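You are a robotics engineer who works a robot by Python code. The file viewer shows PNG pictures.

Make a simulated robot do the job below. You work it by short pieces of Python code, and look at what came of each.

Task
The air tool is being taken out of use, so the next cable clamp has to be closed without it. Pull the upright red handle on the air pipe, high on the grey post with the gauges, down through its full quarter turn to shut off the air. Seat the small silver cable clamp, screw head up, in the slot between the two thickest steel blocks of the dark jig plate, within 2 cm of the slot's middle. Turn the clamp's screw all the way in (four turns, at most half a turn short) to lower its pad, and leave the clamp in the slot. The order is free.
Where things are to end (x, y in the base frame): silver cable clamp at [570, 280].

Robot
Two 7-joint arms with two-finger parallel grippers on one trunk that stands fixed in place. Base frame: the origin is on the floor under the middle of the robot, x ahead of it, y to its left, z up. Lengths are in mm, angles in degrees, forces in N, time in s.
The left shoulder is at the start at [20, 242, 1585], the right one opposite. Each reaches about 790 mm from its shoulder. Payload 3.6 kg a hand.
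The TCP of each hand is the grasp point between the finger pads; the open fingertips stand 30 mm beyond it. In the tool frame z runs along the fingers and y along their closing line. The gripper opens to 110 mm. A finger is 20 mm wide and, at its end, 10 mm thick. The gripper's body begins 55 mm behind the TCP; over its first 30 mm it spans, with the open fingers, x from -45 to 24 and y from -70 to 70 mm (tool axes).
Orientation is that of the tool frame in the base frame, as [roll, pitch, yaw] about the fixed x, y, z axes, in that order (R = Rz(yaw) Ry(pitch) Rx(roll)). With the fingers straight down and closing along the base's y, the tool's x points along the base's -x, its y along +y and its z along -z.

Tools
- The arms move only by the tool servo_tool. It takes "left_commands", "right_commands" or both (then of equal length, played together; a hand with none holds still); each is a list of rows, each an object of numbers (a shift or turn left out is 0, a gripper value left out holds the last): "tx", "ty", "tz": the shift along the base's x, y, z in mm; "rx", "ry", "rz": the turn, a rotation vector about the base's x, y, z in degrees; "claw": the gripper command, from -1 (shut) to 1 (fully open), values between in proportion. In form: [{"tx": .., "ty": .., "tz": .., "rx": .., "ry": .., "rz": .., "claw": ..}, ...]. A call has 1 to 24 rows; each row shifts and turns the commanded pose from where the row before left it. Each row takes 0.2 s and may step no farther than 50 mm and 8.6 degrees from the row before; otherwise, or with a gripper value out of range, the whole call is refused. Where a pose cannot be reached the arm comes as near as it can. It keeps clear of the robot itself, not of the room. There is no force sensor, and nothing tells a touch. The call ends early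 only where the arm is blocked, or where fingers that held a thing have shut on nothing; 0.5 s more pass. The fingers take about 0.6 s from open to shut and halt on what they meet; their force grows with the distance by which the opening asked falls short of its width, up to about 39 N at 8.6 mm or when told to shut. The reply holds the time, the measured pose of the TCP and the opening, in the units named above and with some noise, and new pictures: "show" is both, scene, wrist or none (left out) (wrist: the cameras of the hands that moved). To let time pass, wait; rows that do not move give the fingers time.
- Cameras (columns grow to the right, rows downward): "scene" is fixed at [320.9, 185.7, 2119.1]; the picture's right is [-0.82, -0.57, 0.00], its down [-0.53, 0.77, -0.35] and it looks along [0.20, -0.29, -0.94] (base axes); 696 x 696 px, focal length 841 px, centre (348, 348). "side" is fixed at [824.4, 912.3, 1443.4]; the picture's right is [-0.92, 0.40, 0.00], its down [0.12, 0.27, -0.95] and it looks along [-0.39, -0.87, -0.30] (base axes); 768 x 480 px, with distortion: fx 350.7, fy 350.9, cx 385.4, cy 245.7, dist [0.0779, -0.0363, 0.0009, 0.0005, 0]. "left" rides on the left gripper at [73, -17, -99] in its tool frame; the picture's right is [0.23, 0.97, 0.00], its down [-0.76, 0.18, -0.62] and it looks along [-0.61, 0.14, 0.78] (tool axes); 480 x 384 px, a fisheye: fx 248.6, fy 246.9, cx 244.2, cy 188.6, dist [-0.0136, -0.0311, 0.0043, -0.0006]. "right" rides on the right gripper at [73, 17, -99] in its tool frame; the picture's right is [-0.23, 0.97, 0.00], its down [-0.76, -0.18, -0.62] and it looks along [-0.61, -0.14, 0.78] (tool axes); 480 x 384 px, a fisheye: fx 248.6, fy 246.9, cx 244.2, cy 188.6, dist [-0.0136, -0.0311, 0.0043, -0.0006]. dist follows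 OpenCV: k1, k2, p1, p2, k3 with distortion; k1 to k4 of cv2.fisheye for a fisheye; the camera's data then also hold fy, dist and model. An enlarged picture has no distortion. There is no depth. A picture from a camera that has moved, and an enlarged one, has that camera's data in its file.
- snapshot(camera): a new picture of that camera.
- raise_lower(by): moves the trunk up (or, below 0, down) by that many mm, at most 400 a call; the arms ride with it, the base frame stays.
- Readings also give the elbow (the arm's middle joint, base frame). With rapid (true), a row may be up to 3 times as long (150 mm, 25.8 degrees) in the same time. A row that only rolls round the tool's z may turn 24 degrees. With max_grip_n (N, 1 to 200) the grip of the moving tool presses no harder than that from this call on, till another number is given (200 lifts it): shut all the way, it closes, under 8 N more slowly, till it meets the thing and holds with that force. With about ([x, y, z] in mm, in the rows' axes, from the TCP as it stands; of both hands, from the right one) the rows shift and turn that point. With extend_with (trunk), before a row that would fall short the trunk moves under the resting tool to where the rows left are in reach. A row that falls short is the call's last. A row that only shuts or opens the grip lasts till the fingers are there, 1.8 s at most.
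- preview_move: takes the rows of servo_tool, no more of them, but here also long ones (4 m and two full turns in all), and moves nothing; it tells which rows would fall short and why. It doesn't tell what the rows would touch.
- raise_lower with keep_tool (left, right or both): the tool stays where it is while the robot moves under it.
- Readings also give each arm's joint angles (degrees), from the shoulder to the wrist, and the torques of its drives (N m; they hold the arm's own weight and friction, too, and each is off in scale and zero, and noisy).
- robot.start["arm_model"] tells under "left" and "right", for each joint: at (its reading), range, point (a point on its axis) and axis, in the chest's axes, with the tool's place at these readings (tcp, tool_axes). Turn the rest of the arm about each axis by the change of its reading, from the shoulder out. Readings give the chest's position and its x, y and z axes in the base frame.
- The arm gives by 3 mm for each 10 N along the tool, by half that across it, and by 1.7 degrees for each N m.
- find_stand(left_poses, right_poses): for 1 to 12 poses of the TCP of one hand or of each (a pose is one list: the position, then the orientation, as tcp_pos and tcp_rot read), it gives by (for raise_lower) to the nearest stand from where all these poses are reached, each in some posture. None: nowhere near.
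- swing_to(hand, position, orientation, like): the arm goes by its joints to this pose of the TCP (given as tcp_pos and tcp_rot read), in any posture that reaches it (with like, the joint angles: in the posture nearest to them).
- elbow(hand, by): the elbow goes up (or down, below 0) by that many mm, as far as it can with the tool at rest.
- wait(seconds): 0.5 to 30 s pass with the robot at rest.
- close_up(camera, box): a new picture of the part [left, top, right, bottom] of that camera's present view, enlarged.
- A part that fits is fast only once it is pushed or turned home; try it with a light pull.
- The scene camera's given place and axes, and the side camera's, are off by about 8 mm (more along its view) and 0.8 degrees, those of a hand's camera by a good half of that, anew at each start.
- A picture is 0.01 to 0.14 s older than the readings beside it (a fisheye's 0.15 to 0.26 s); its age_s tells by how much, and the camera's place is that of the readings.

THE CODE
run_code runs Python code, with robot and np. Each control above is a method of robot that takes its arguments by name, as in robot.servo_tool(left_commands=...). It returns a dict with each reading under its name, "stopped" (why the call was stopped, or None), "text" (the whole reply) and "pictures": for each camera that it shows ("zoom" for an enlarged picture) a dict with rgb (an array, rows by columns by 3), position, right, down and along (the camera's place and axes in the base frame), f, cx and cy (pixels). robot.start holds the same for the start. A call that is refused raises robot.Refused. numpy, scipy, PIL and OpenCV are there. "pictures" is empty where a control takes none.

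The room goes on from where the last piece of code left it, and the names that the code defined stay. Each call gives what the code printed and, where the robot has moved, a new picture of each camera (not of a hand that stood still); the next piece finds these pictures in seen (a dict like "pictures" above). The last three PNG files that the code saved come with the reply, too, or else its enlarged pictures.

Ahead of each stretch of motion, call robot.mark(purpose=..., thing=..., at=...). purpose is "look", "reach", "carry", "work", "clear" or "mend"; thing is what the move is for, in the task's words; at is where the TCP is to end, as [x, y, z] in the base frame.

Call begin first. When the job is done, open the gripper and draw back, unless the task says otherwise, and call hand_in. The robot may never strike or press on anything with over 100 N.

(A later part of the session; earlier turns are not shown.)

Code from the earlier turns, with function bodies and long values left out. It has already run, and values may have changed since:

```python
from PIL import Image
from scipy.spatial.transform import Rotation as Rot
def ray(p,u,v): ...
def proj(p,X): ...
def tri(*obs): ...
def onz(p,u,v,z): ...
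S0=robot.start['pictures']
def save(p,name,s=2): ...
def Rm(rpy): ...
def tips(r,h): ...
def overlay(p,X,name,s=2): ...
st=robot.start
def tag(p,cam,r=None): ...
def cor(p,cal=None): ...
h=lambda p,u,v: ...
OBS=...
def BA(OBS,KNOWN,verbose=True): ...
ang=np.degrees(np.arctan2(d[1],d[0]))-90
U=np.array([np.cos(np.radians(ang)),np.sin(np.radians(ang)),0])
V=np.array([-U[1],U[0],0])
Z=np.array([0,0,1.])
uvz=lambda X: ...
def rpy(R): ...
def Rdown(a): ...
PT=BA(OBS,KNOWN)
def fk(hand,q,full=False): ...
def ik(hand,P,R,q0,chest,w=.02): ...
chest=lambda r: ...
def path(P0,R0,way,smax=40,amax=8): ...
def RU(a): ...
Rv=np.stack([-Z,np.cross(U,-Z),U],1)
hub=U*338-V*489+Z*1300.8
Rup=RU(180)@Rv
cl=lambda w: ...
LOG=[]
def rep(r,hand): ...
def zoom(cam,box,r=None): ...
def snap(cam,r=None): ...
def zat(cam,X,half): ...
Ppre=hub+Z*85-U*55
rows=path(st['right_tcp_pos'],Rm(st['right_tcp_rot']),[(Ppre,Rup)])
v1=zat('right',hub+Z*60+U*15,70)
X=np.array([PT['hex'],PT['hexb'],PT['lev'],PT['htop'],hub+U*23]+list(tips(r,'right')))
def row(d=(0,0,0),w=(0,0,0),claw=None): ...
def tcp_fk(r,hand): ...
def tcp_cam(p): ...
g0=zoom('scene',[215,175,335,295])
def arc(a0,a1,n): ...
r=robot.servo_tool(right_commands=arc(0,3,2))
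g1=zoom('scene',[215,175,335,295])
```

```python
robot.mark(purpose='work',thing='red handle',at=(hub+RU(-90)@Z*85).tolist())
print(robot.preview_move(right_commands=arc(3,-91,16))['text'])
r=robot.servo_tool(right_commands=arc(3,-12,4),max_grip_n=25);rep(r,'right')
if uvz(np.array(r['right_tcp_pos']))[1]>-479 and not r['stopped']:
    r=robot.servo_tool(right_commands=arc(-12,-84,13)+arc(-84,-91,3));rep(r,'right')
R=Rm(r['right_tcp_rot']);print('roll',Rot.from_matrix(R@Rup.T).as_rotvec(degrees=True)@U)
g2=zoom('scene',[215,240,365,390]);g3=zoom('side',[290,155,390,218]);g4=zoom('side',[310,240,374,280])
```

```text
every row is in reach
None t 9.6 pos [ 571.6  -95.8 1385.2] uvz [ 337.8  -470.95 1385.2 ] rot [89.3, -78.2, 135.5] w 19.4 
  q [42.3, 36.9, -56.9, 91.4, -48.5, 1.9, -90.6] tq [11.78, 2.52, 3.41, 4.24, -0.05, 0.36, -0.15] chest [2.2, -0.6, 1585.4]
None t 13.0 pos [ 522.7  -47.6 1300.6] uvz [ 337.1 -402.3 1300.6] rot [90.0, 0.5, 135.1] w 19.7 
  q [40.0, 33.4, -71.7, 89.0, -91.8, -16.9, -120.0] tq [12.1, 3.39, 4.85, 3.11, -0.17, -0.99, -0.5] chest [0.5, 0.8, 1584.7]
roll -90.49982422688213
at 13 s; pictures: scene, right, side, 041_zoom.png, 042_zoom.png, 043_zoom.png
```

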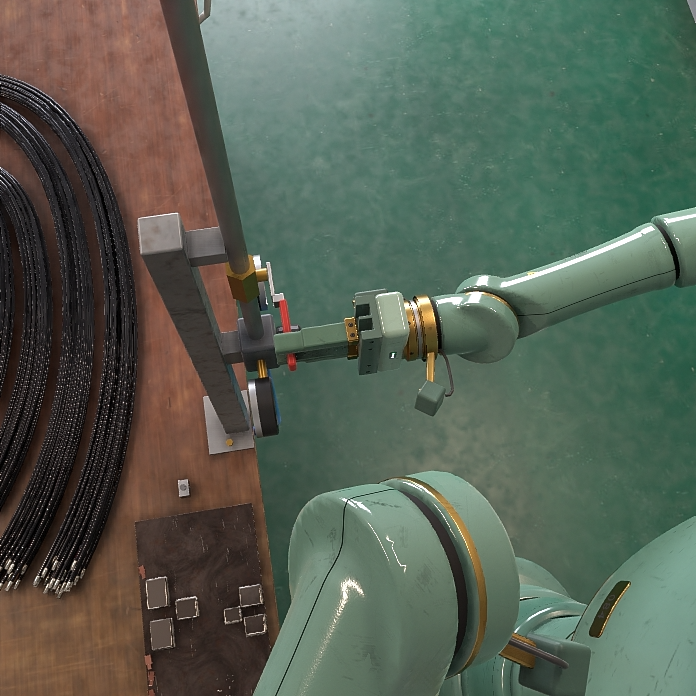

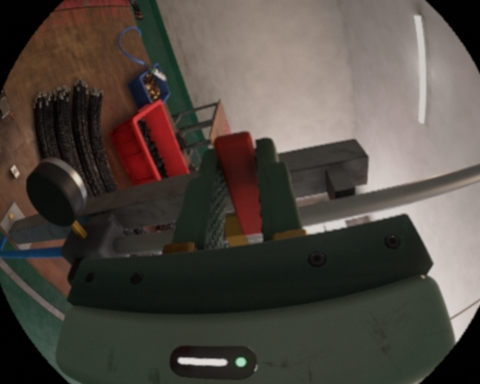

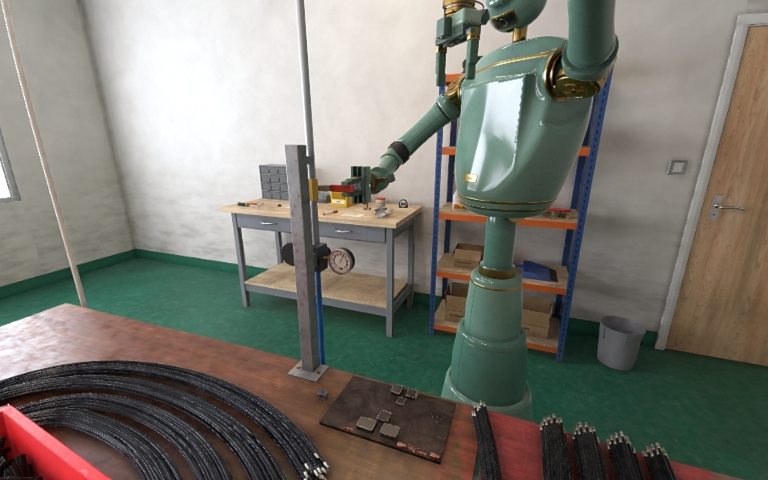

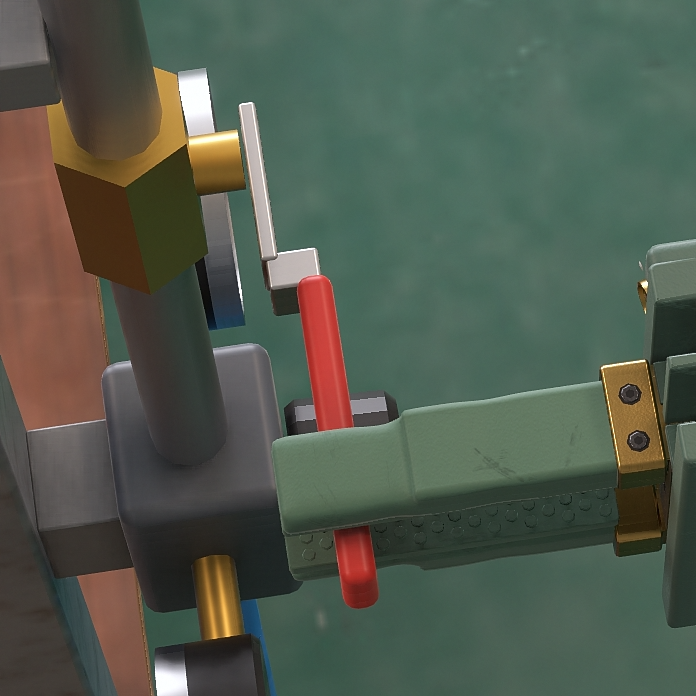

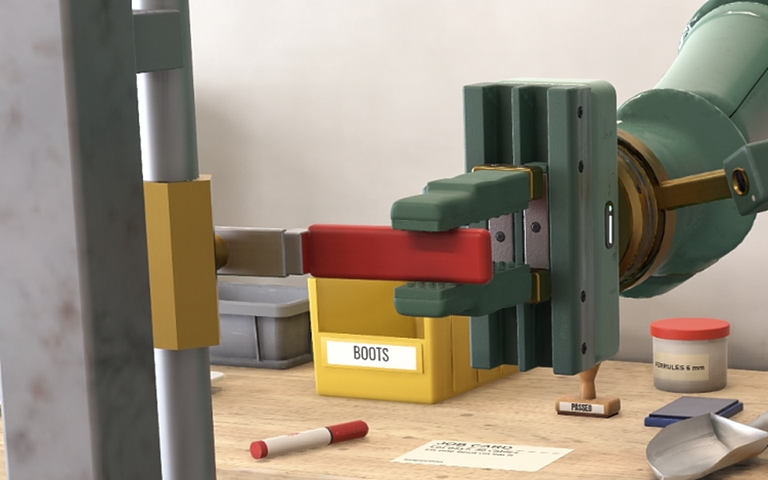

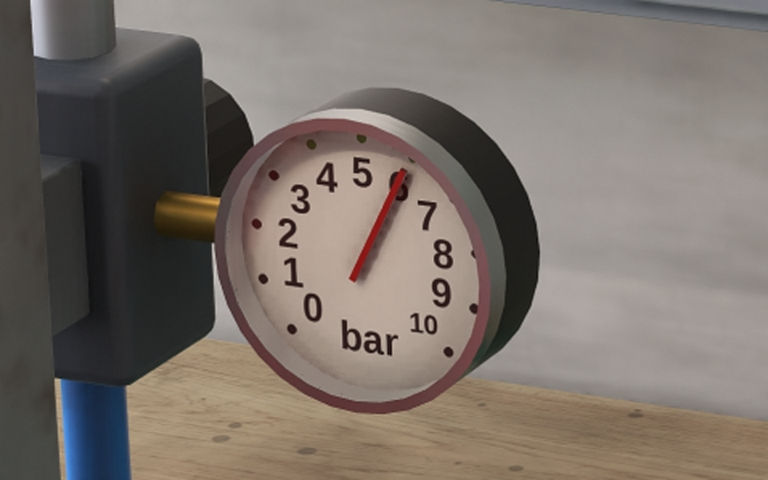

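```python
def onu(p,a,b,u):
    o,d=ray(cor(p),a,b);return o+d*(u-o@U)/(d@U)
print(uvz(onu(g3,486,256,353.2)),uvz(onu(g3,312,250.5,355)),uvz(onu(g3,222,250,364.5)))
for a in (45,135,225,315):
    print(a,robot.find_stand(left_poses=[[665,112,810]+rpy(Rdown(a)),[665,112,860]+rpy(Rdown(a)),[574,282,818]+rpy(Rdown(a))])['text'])
print(robot.find_stand(left_poses=[[700,112,810]+rpy(Rdown(180))])['text'])
print(robot.find_stand(left_poses=[[730,112,810]+rpy(Rdown(180))])['text'])
print(robot.find_stand(left_poses=[[760,112,810]+rpy(Rdown(180))])['text'])
print(robot.find_stand(left_poses=[[800,112,810]+rpy(Rdown(180))])['text'])
```

```text
[ 353.2  -381.12 1302.87] [ 355.   -452.51 1301.55] [ 364.5  -485.5  1301.32]
45 by: -600.0
135 by: -600.0
225 by: -600.0
315 by: -600.0
by: -600.0
by: None
by: None
by: None
at 13 s; pictures: scene, side
```

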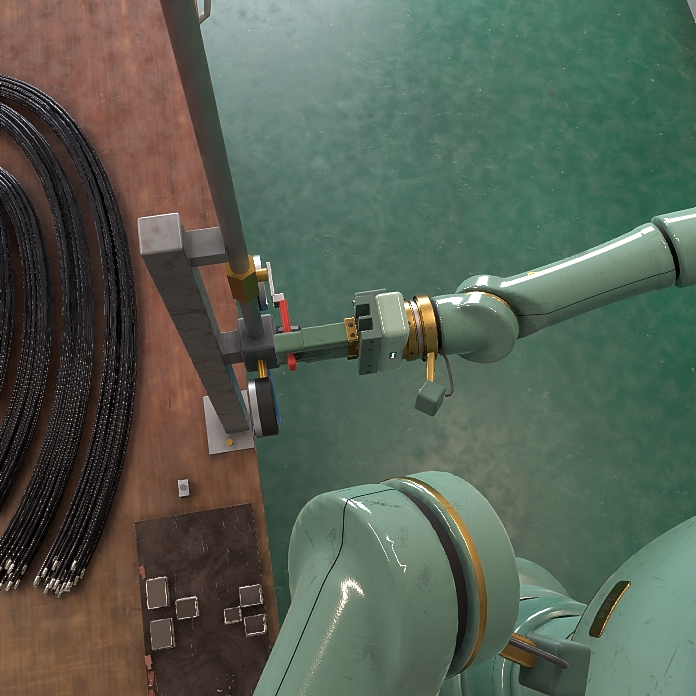

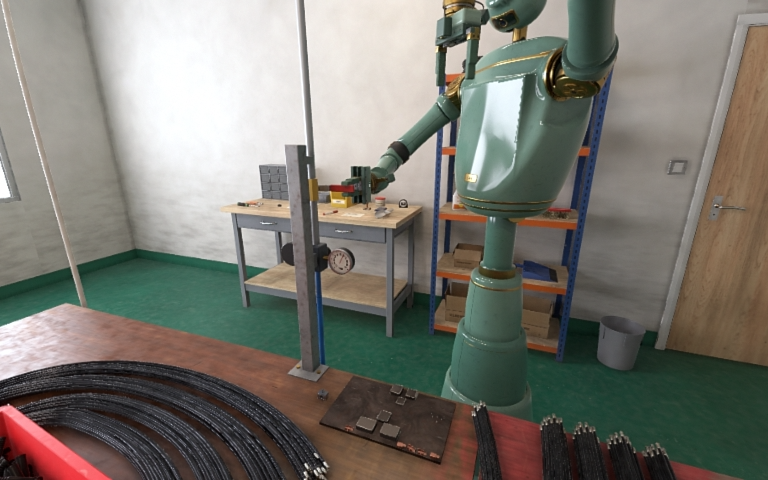

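```python
r=robot.servo_tool(right_commands=arc(-91,-93,1));rep(r,'right')
g5=zoom('side',[290,155,390,218])
Pv=hub+RU(-93)@Z*85;Rvv=RU(-93)@Rup
Ppark=np.array([430,-150,1420.]);Rpark=Rot.from_euler('z',28,degrees=True).as_matrix()@RU(-90)@Rup
robot.mark(purpose='clear',thing='red handle',at=Ppark.tolist())
rows=[row(claw=cl(60))]+path(Pv,Rvv,[(Pv-U*50,Rvv),(Ppark,Rpark)],32,6)
rows[3]['claw']=1.
r=robot.servo_tool(right_commands=rows,max_grip_n=200);rep(r,'right')
g6=zoom('side',[290,155,390,218])
save(np.vstack([g3['rgb'][150:370],g5['rgb'][150:370],g6['rgb'][150:370]]),'a.png',1.5)
if not r['stopped']:
    robot.mark(purpose='reach',thing='silver cable clamp',at=[665,112,811])
    r=robot.raise_lower(by=-400);print(r['text']);LOG.append(r)
```

```text
None t 13.6 pos [ 523.   -47.1 1300.8] uvz [ 337.67 -402.15 1300.8 ] rot [89.8, 1.8, 135.1] w 20.1 
  q [40.3, 33.4, -72.1, 88.7, -92.7, -17.4, -120.0] tq [9.65, 3.12, 3.76, 1.99, -0.52, -0.41, -0.72] chest [0.4, 0.9, 1584.7]
None t 16.0 pos [ 430.  -149.7 1419.6] uvz [ 199.38 -409.34 1419.6 ] rot [90.0, 0.3, 163.0] w 110.1 
  q [82.2, 62.8, -111.7, 108.1, -138.6, -40.2, -39.9] tq [11.19, 0.72, 5.03, 1.14, 0.3, -0.73, -0.05] chest [1.0, 0.5, 1584.6]
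clock: 21.6
left_tcp_pos: [317.2, 143.6, 1187.8]
left_tcp_rot: [-179.9, 0.0, -179.9]
left_grip_width: 110.0
left_joint angles: [127.6, 40.8, -79.3, 125.4, -97.7, 124.3, -133.4]
left_joint torques: [9.83, -0.99, 4.79, -3.81, 0.0, -0.06, -0.05]
left_elbow: [293.3, 427.3, 1311.0]
right_tcp_pos: [429.2, -148.7, 1021.1]
right_tcp_rot: [90.1, 0.2, 163.0]
right_grip_width: 110.1
right_joint angles: [73.1, 71.1, -93.3, 119.7, -152.2, -32.0, -36.8]
right_joint torques: [9.33, 3.92, 4.82, 2.97, 0.26, -0.41, -0.07]
right_elbow: [189.2, -528.3, 1126.2]
trunk travel left (down, up): [-298.0, 465.0]
chest position: [55.1, -0.1, 1185.6]
chest axes: [[0.9889, 0.0, -0.1485], [0.0, 1.0, 0.0001], [0.1485, -0.0001, 0.9889]]
at 22 s; pictures: scene, right, left, side, a.png
```

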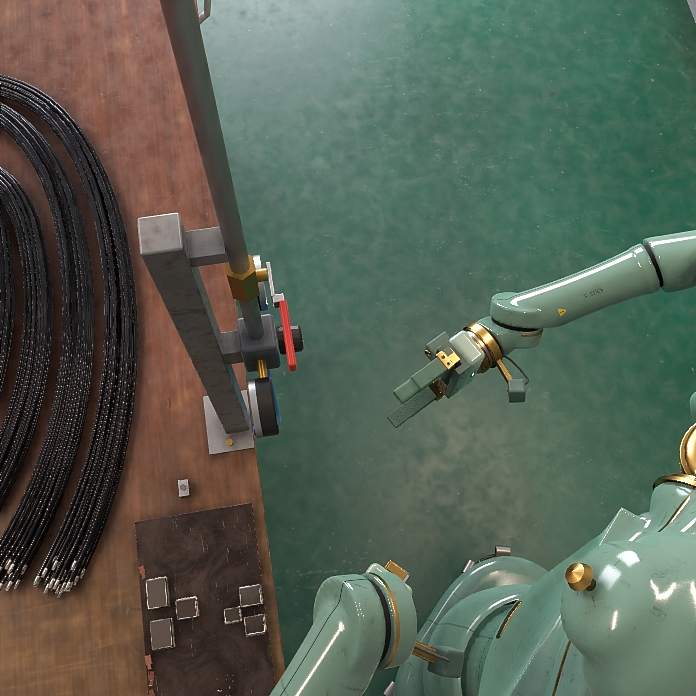

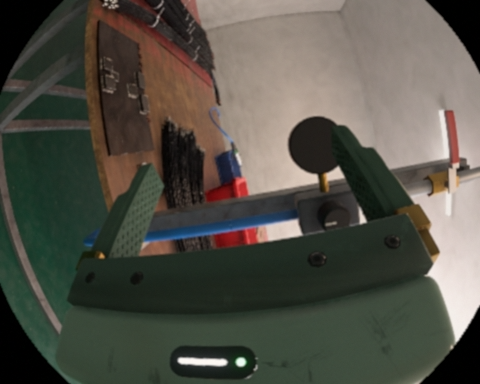

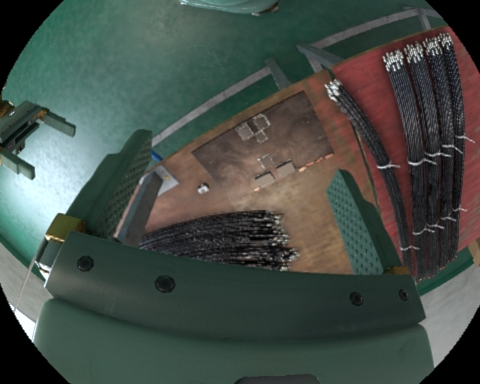

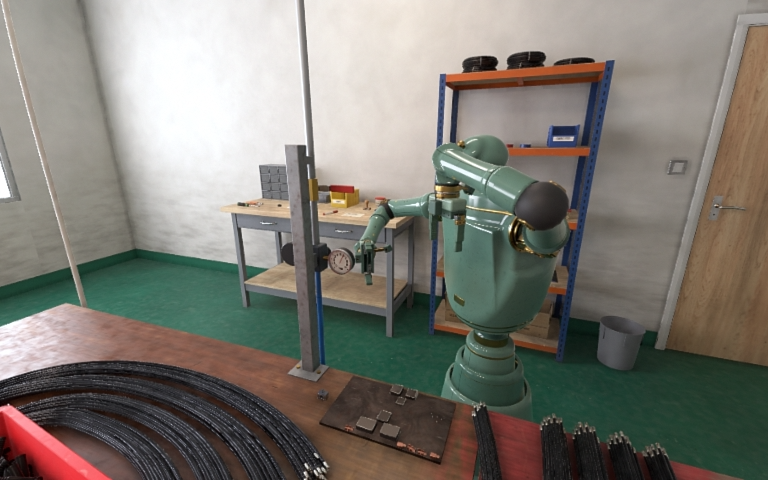

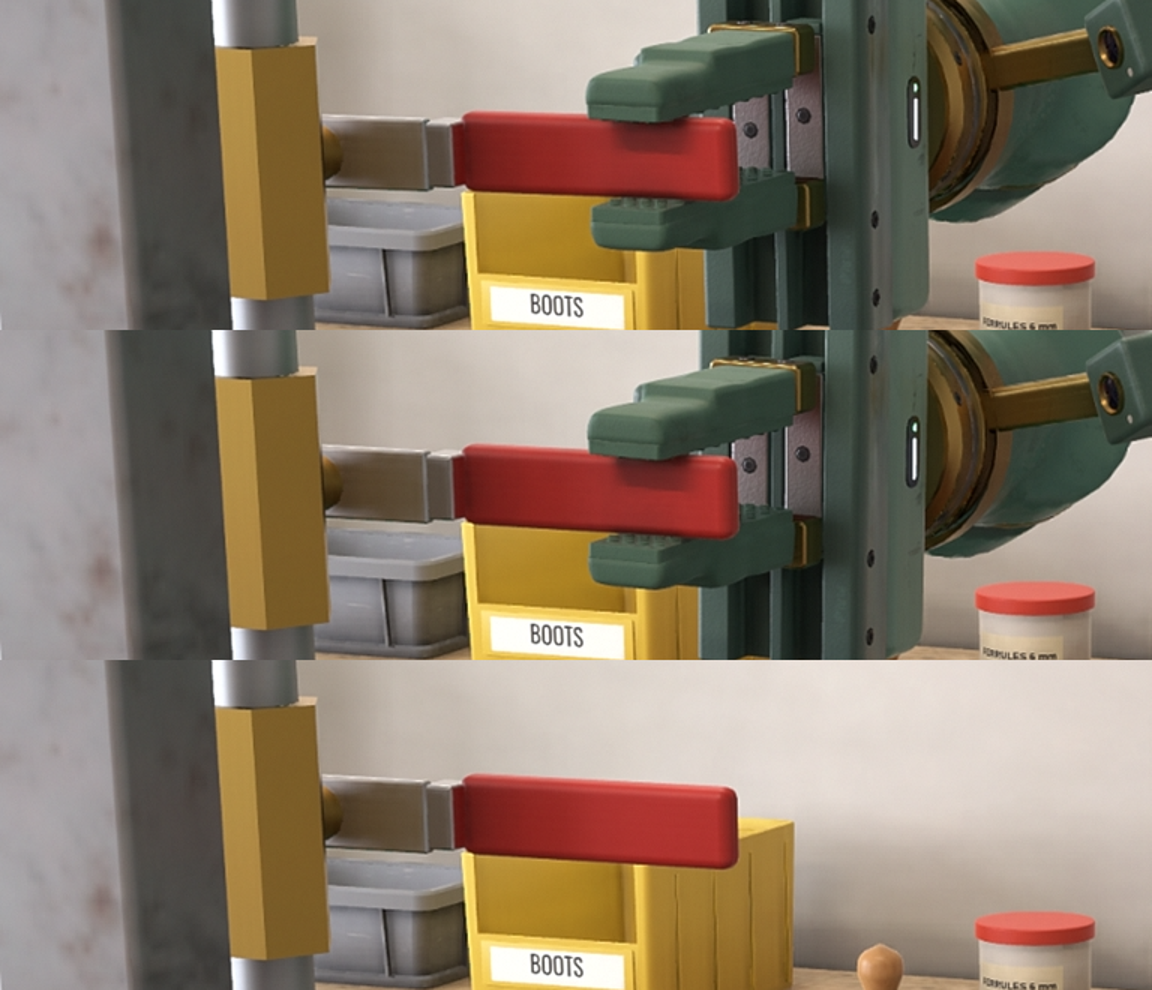

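```python
r400=r
def chs(x,z,p):
    c,s=np.cos(np.radians(p)),np.sin(np.radians(p));return np.array([x,0,z]),np.array([[c,0,-s],[0,1,0],[s,0,c]])
q=np.array(r['left_joint angles']);P0=np.array(r['left_tcp_pos'])
for s in np.linspace(0,1,8):q,e=ik('left',P0+(np.array([600,140,1090])-P0)*s,Rdown(180),q,chest(r))
print(q,e)
for P in([600,140,890],[665,112,811],[575,282,820]):
    q,e=ik('left',P,Rdown(180),q,chs(135,985,21));print(P,q,e)
for a in(225,270,315,360):
    rows=path(P0,Rdown(180),[(P0+(np.array([600,140,1090])-P0)*s,Rdown(180+(a-180)*s)) for s in(.5,1)],1000,100)
    print(a,robot.preview_move(left_commands=rows)['text'])
l1=zat('left',[600,230,775],70);l2=zat('left',PT['screw'],30)
names=['screw','c0','c1','c2','c3','A0','A3','A2','B0','B1','B3','P0','P1']
overlay(cor(l1),np.array([PT[n] for n in names]),'a.png');save(l2,'b.png')
```

```text
[ 122.08   16.17 -116.52   62.41  -92.54  101.67 -172.  ] 0.4851637170536782
[600, 140, 890] [ 137.99   27.61 -110.77   88.92  -97.06  100.65 -155.53] 0.009308534069166843
[665, 112, 811] [ 125.81   16.35 -112.34   68.69  -98.28   94.53 -160.86] 0.00660435647606144
[575, 282, 820] [ 136.01   50.5  -118.17  101.57 -104.53   94.52 -162.59] 0.008810671095453951
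225 every row is in reach
270 every row is in reach
315 every row is in reach
360 every row is in reach
at 22 s; pictures: scene, side, a.png, b.png
```

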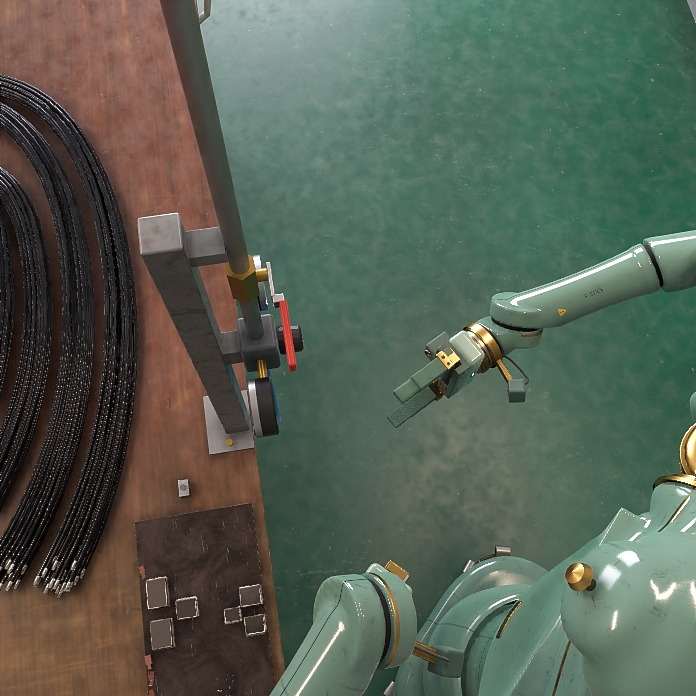

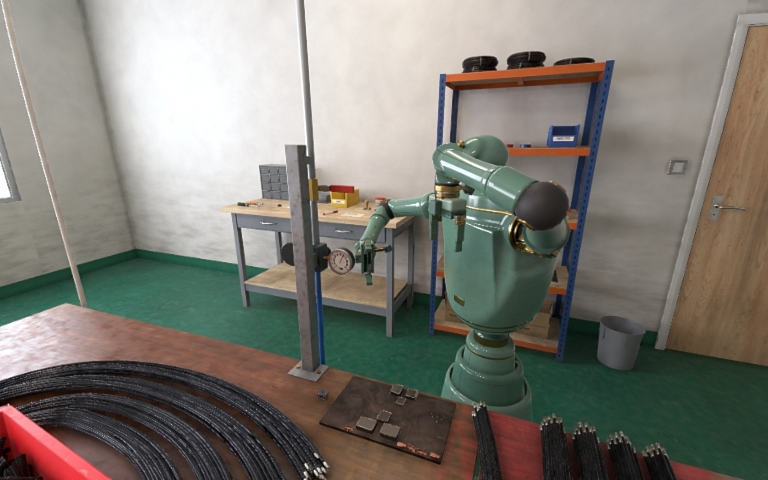

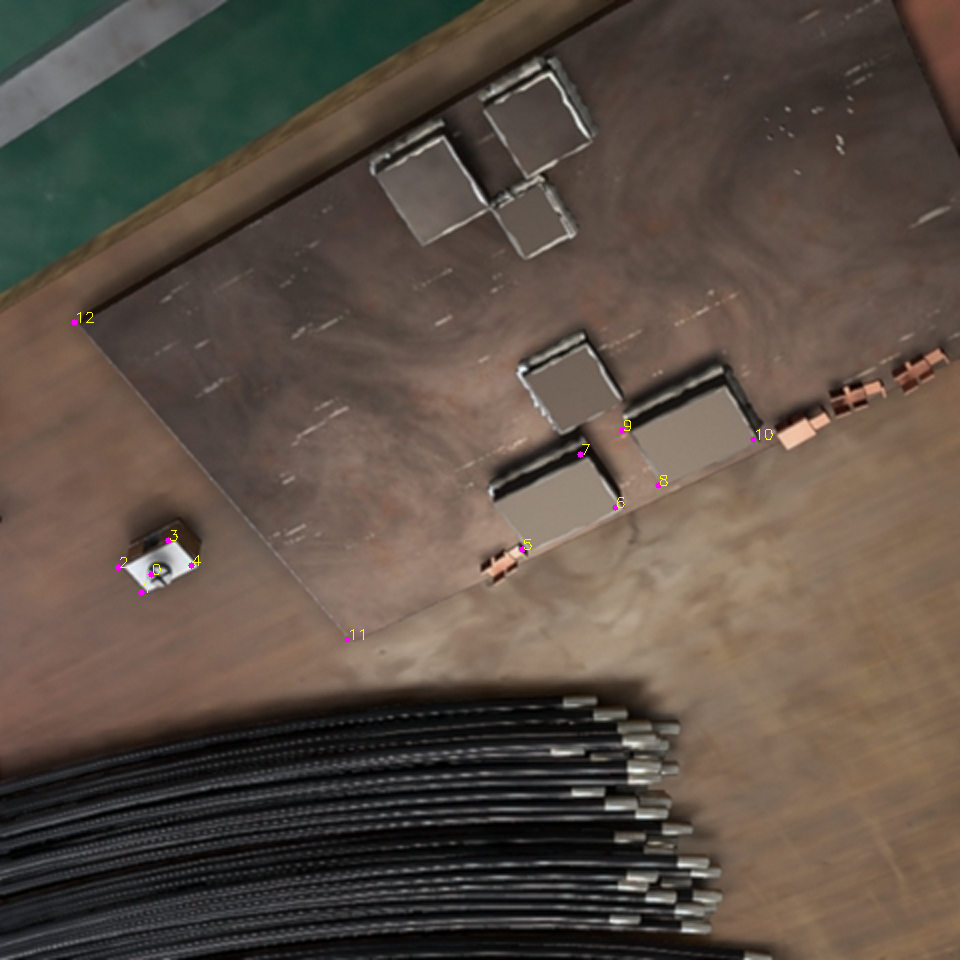

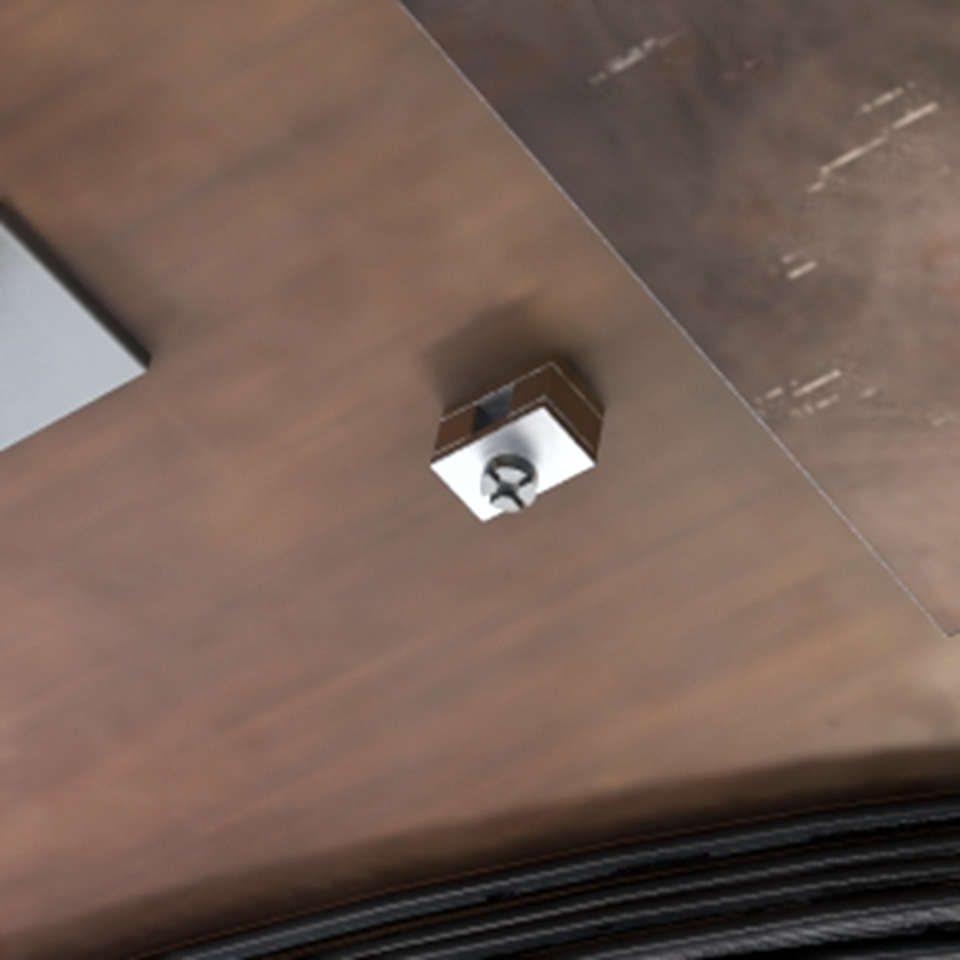

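```python
for n,uv in {'screw':(509,490),'c0':(485,521),'c1':(430,466),'c2':(544,407),'c3':(595,463),'F0':(148,366)}.items():OBS[n].append(h(l2,*uv))
fA=zoom('left',[115,105,185,200]);fB=zoom('left',[305,145,375,235]);wA=110.
H=ang+270;PL=np.array([615,135,1090.])
rows=path(P0,Rm(r400['left_tcp_rot']),[(PL,Rdown(H))],40,8.4)
for i,w in enumerate(rows):w['claw']=cl(110-(110-26)*min(1,(i+1)/8))
r=robot.servo_tool(left_commands=rows);rep(r,'left')
l3=zat('left',[575,282,780],45)
if not r['stopped']:
    r=robot.raise_lower(by=-210);rep(r,'left');print(r['text'])
l4=zat('left',PT['screw'],45);l5=zat('left',[575,282,780],45)
X=np.array([PT[n] for n in names])
overlay(cor(l3),X,'a.png');overlay(cor(l4),X,'b.png');overlay(cor(l5),X,'c.png')
```

```text
None t 25.6 pos [ 615.8  135.4 1088.8] uvz [ 532.15 -338.16 1088.8 ] rot [-179.8, 0.1, -44.9] w 26.1 
  q [109.6, 14.9, -92.0, 54.2, -122.6, 119.7, -46.0] tq [19.1, 0.01, 5.44, -1.08, -0.08, -0.09, 0.04] chest [55.3, -0.0, 1185.4]
None t 28.9 pos [615.4 134.6 880.4] uvz [ 531.31 -338.45  880.4 ] rot [-179.8, -0.1, -45.0] w 26.1 
  q [130.3, 28.1, -96.2, 86.5, -112.7, 113.6, -24.5] tq [15.53, -1.01, 6.29, -2.3, -0.04, -0.06, -0.02] chest [142.0, 0.0, 973.7]
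clock: 28.9
left_tcp_pos: [615.4, 134.6, 880.4]
left_tcp_rot: [-179.8, -0.1, -45.0]
left_grip_width: 26.1
left_joint angles: [130.3, 28.1, -96.2, 86.5, -112.7, 113.6, -24.5]
left_joint torques: [15.53, -1.01, 6.29, -2.3, -0.04, -0.06, -0.02]
left_elbow: [439.5, 362.9, 1051.1]
right_tcp_pos: [429.5, -149.2, 812.3]
right_tcp_rot: [89.8, 0.0, 162.7]
right_grip_width: 110.1
right_joint angles: [58.6, 81.9, -70.4, 136.5, -154.0, -26.6, -45.8]
right_joint torques: [5.35, 6.8, 3.6, 2.89, 0.33, -0.76, -0.08]
right_elbow: [209.3, -547.9, 915.3]
trunk travel left (down, up): [-88.0, 675.0]
chest position: [142.0, 0.0, 973.7]
chest axes: [[0.9185, 0.0001, -0.3954], [0.0, 1.0, 0.0002], [0.3954, -0.0002, 0.9185]]
at 29 s; pictures: scene, right, left, side, a.png, b.png, c.png
```

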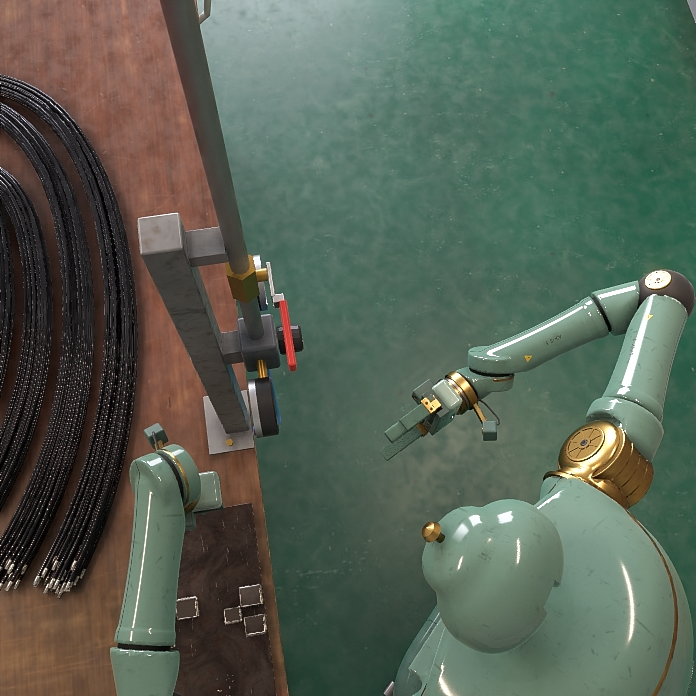

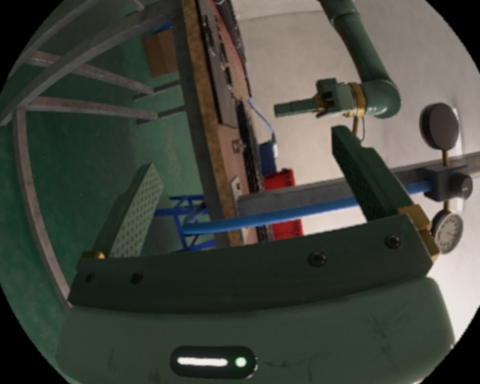

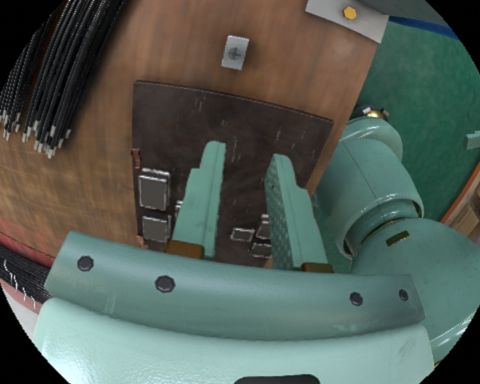

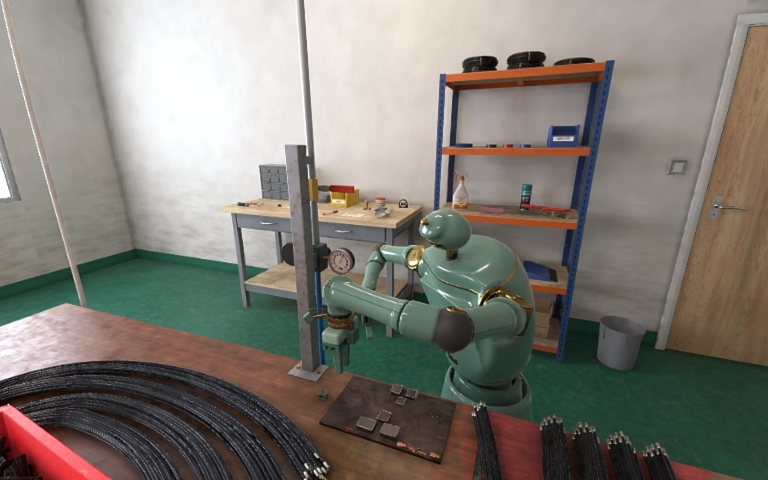

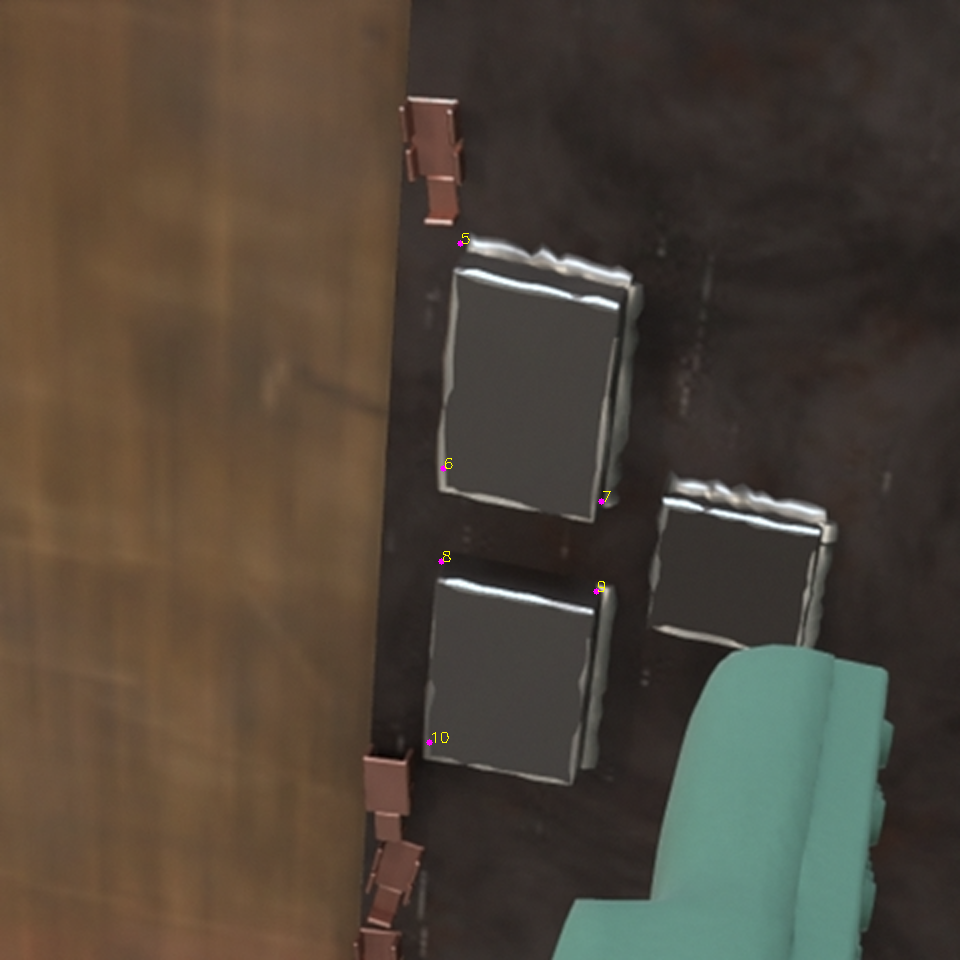

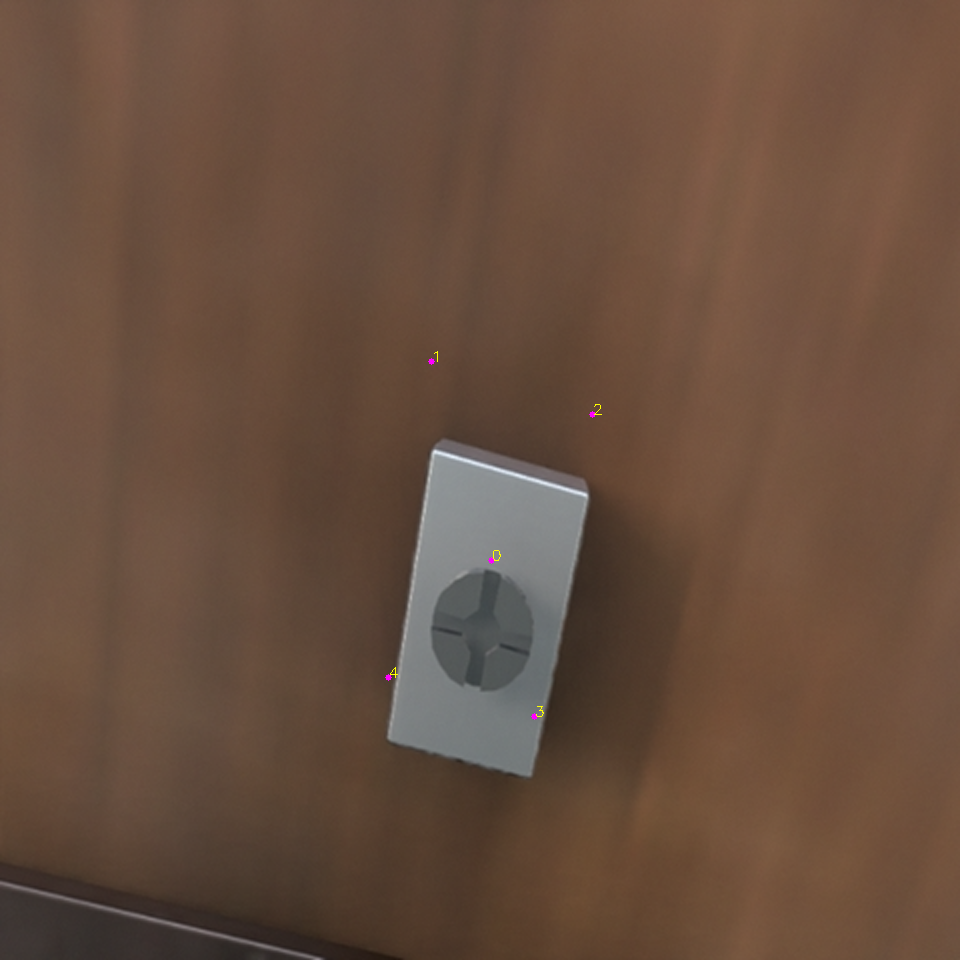

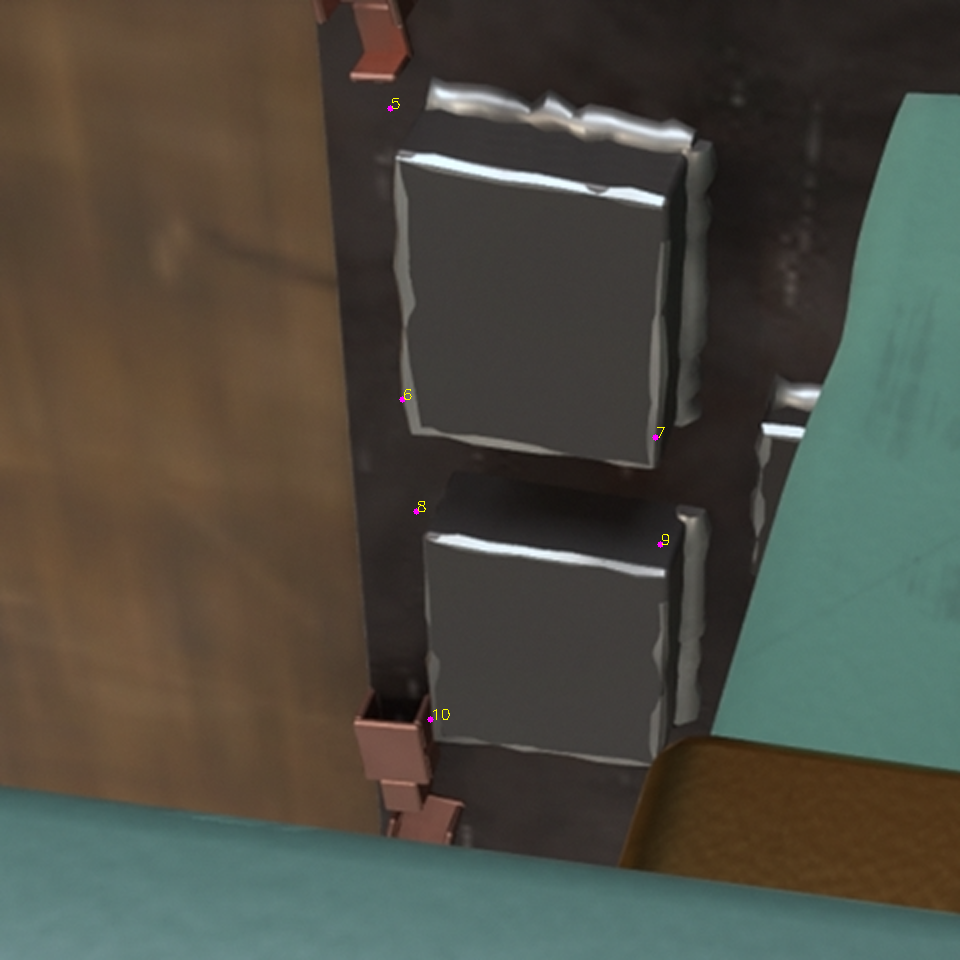

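```python
for p,D in ((l3,{'A0':(455,268),'A3':(438,490),'A2':(594,522),'B0':(439,578),'B1':(595,608),'B3':(424,757)}),
 (l4,{'screw':(482,633),'c0':(432,450),'c1':(589,494),'c2':(532,778),'c3':(388,739)}),
 (l5,{'A0':(396,153),'A3':(410,433),'A2':(657,468),'B0':(425,534),'B1':(667,570),'B3':(433,738)})):
    for n,uv in D.items():OBS[n].append(h(p,*uv))
rA=r
fC=zoom('left',[190,125,305,215])
T2=tips(r,'left')
s1=zat('side',[640,125,815],32);r1=zat('right',[640,125,815],32)
def ov(p,X,s=2):
    overlay(cor(p),X,'/tmp/t.png',s);return np.array(Image.open('/tmp/t.png'))
save(np.hstack([ov(fA,tips(r400,'left'),1),ov(fB,tips(r400,'left'),1),ov(fC,T2,1)]),'a.png',1)
overlay(cor(s1),np.vstack([T2,X[:5]]),'b.png');overlay(cor(r1),np.vstack([T2,X[:5]]),'c.png')
print(tcp_cam(l4),r['left_tcp_pos'],tcp_fk(r,'left'))
```

```text
[614.43 135.52 879.71] [615.4, 134.6, 880.4] [613.81 134.94 879.56]
at 29 s; pictures: a.png, b.png, c.png
```

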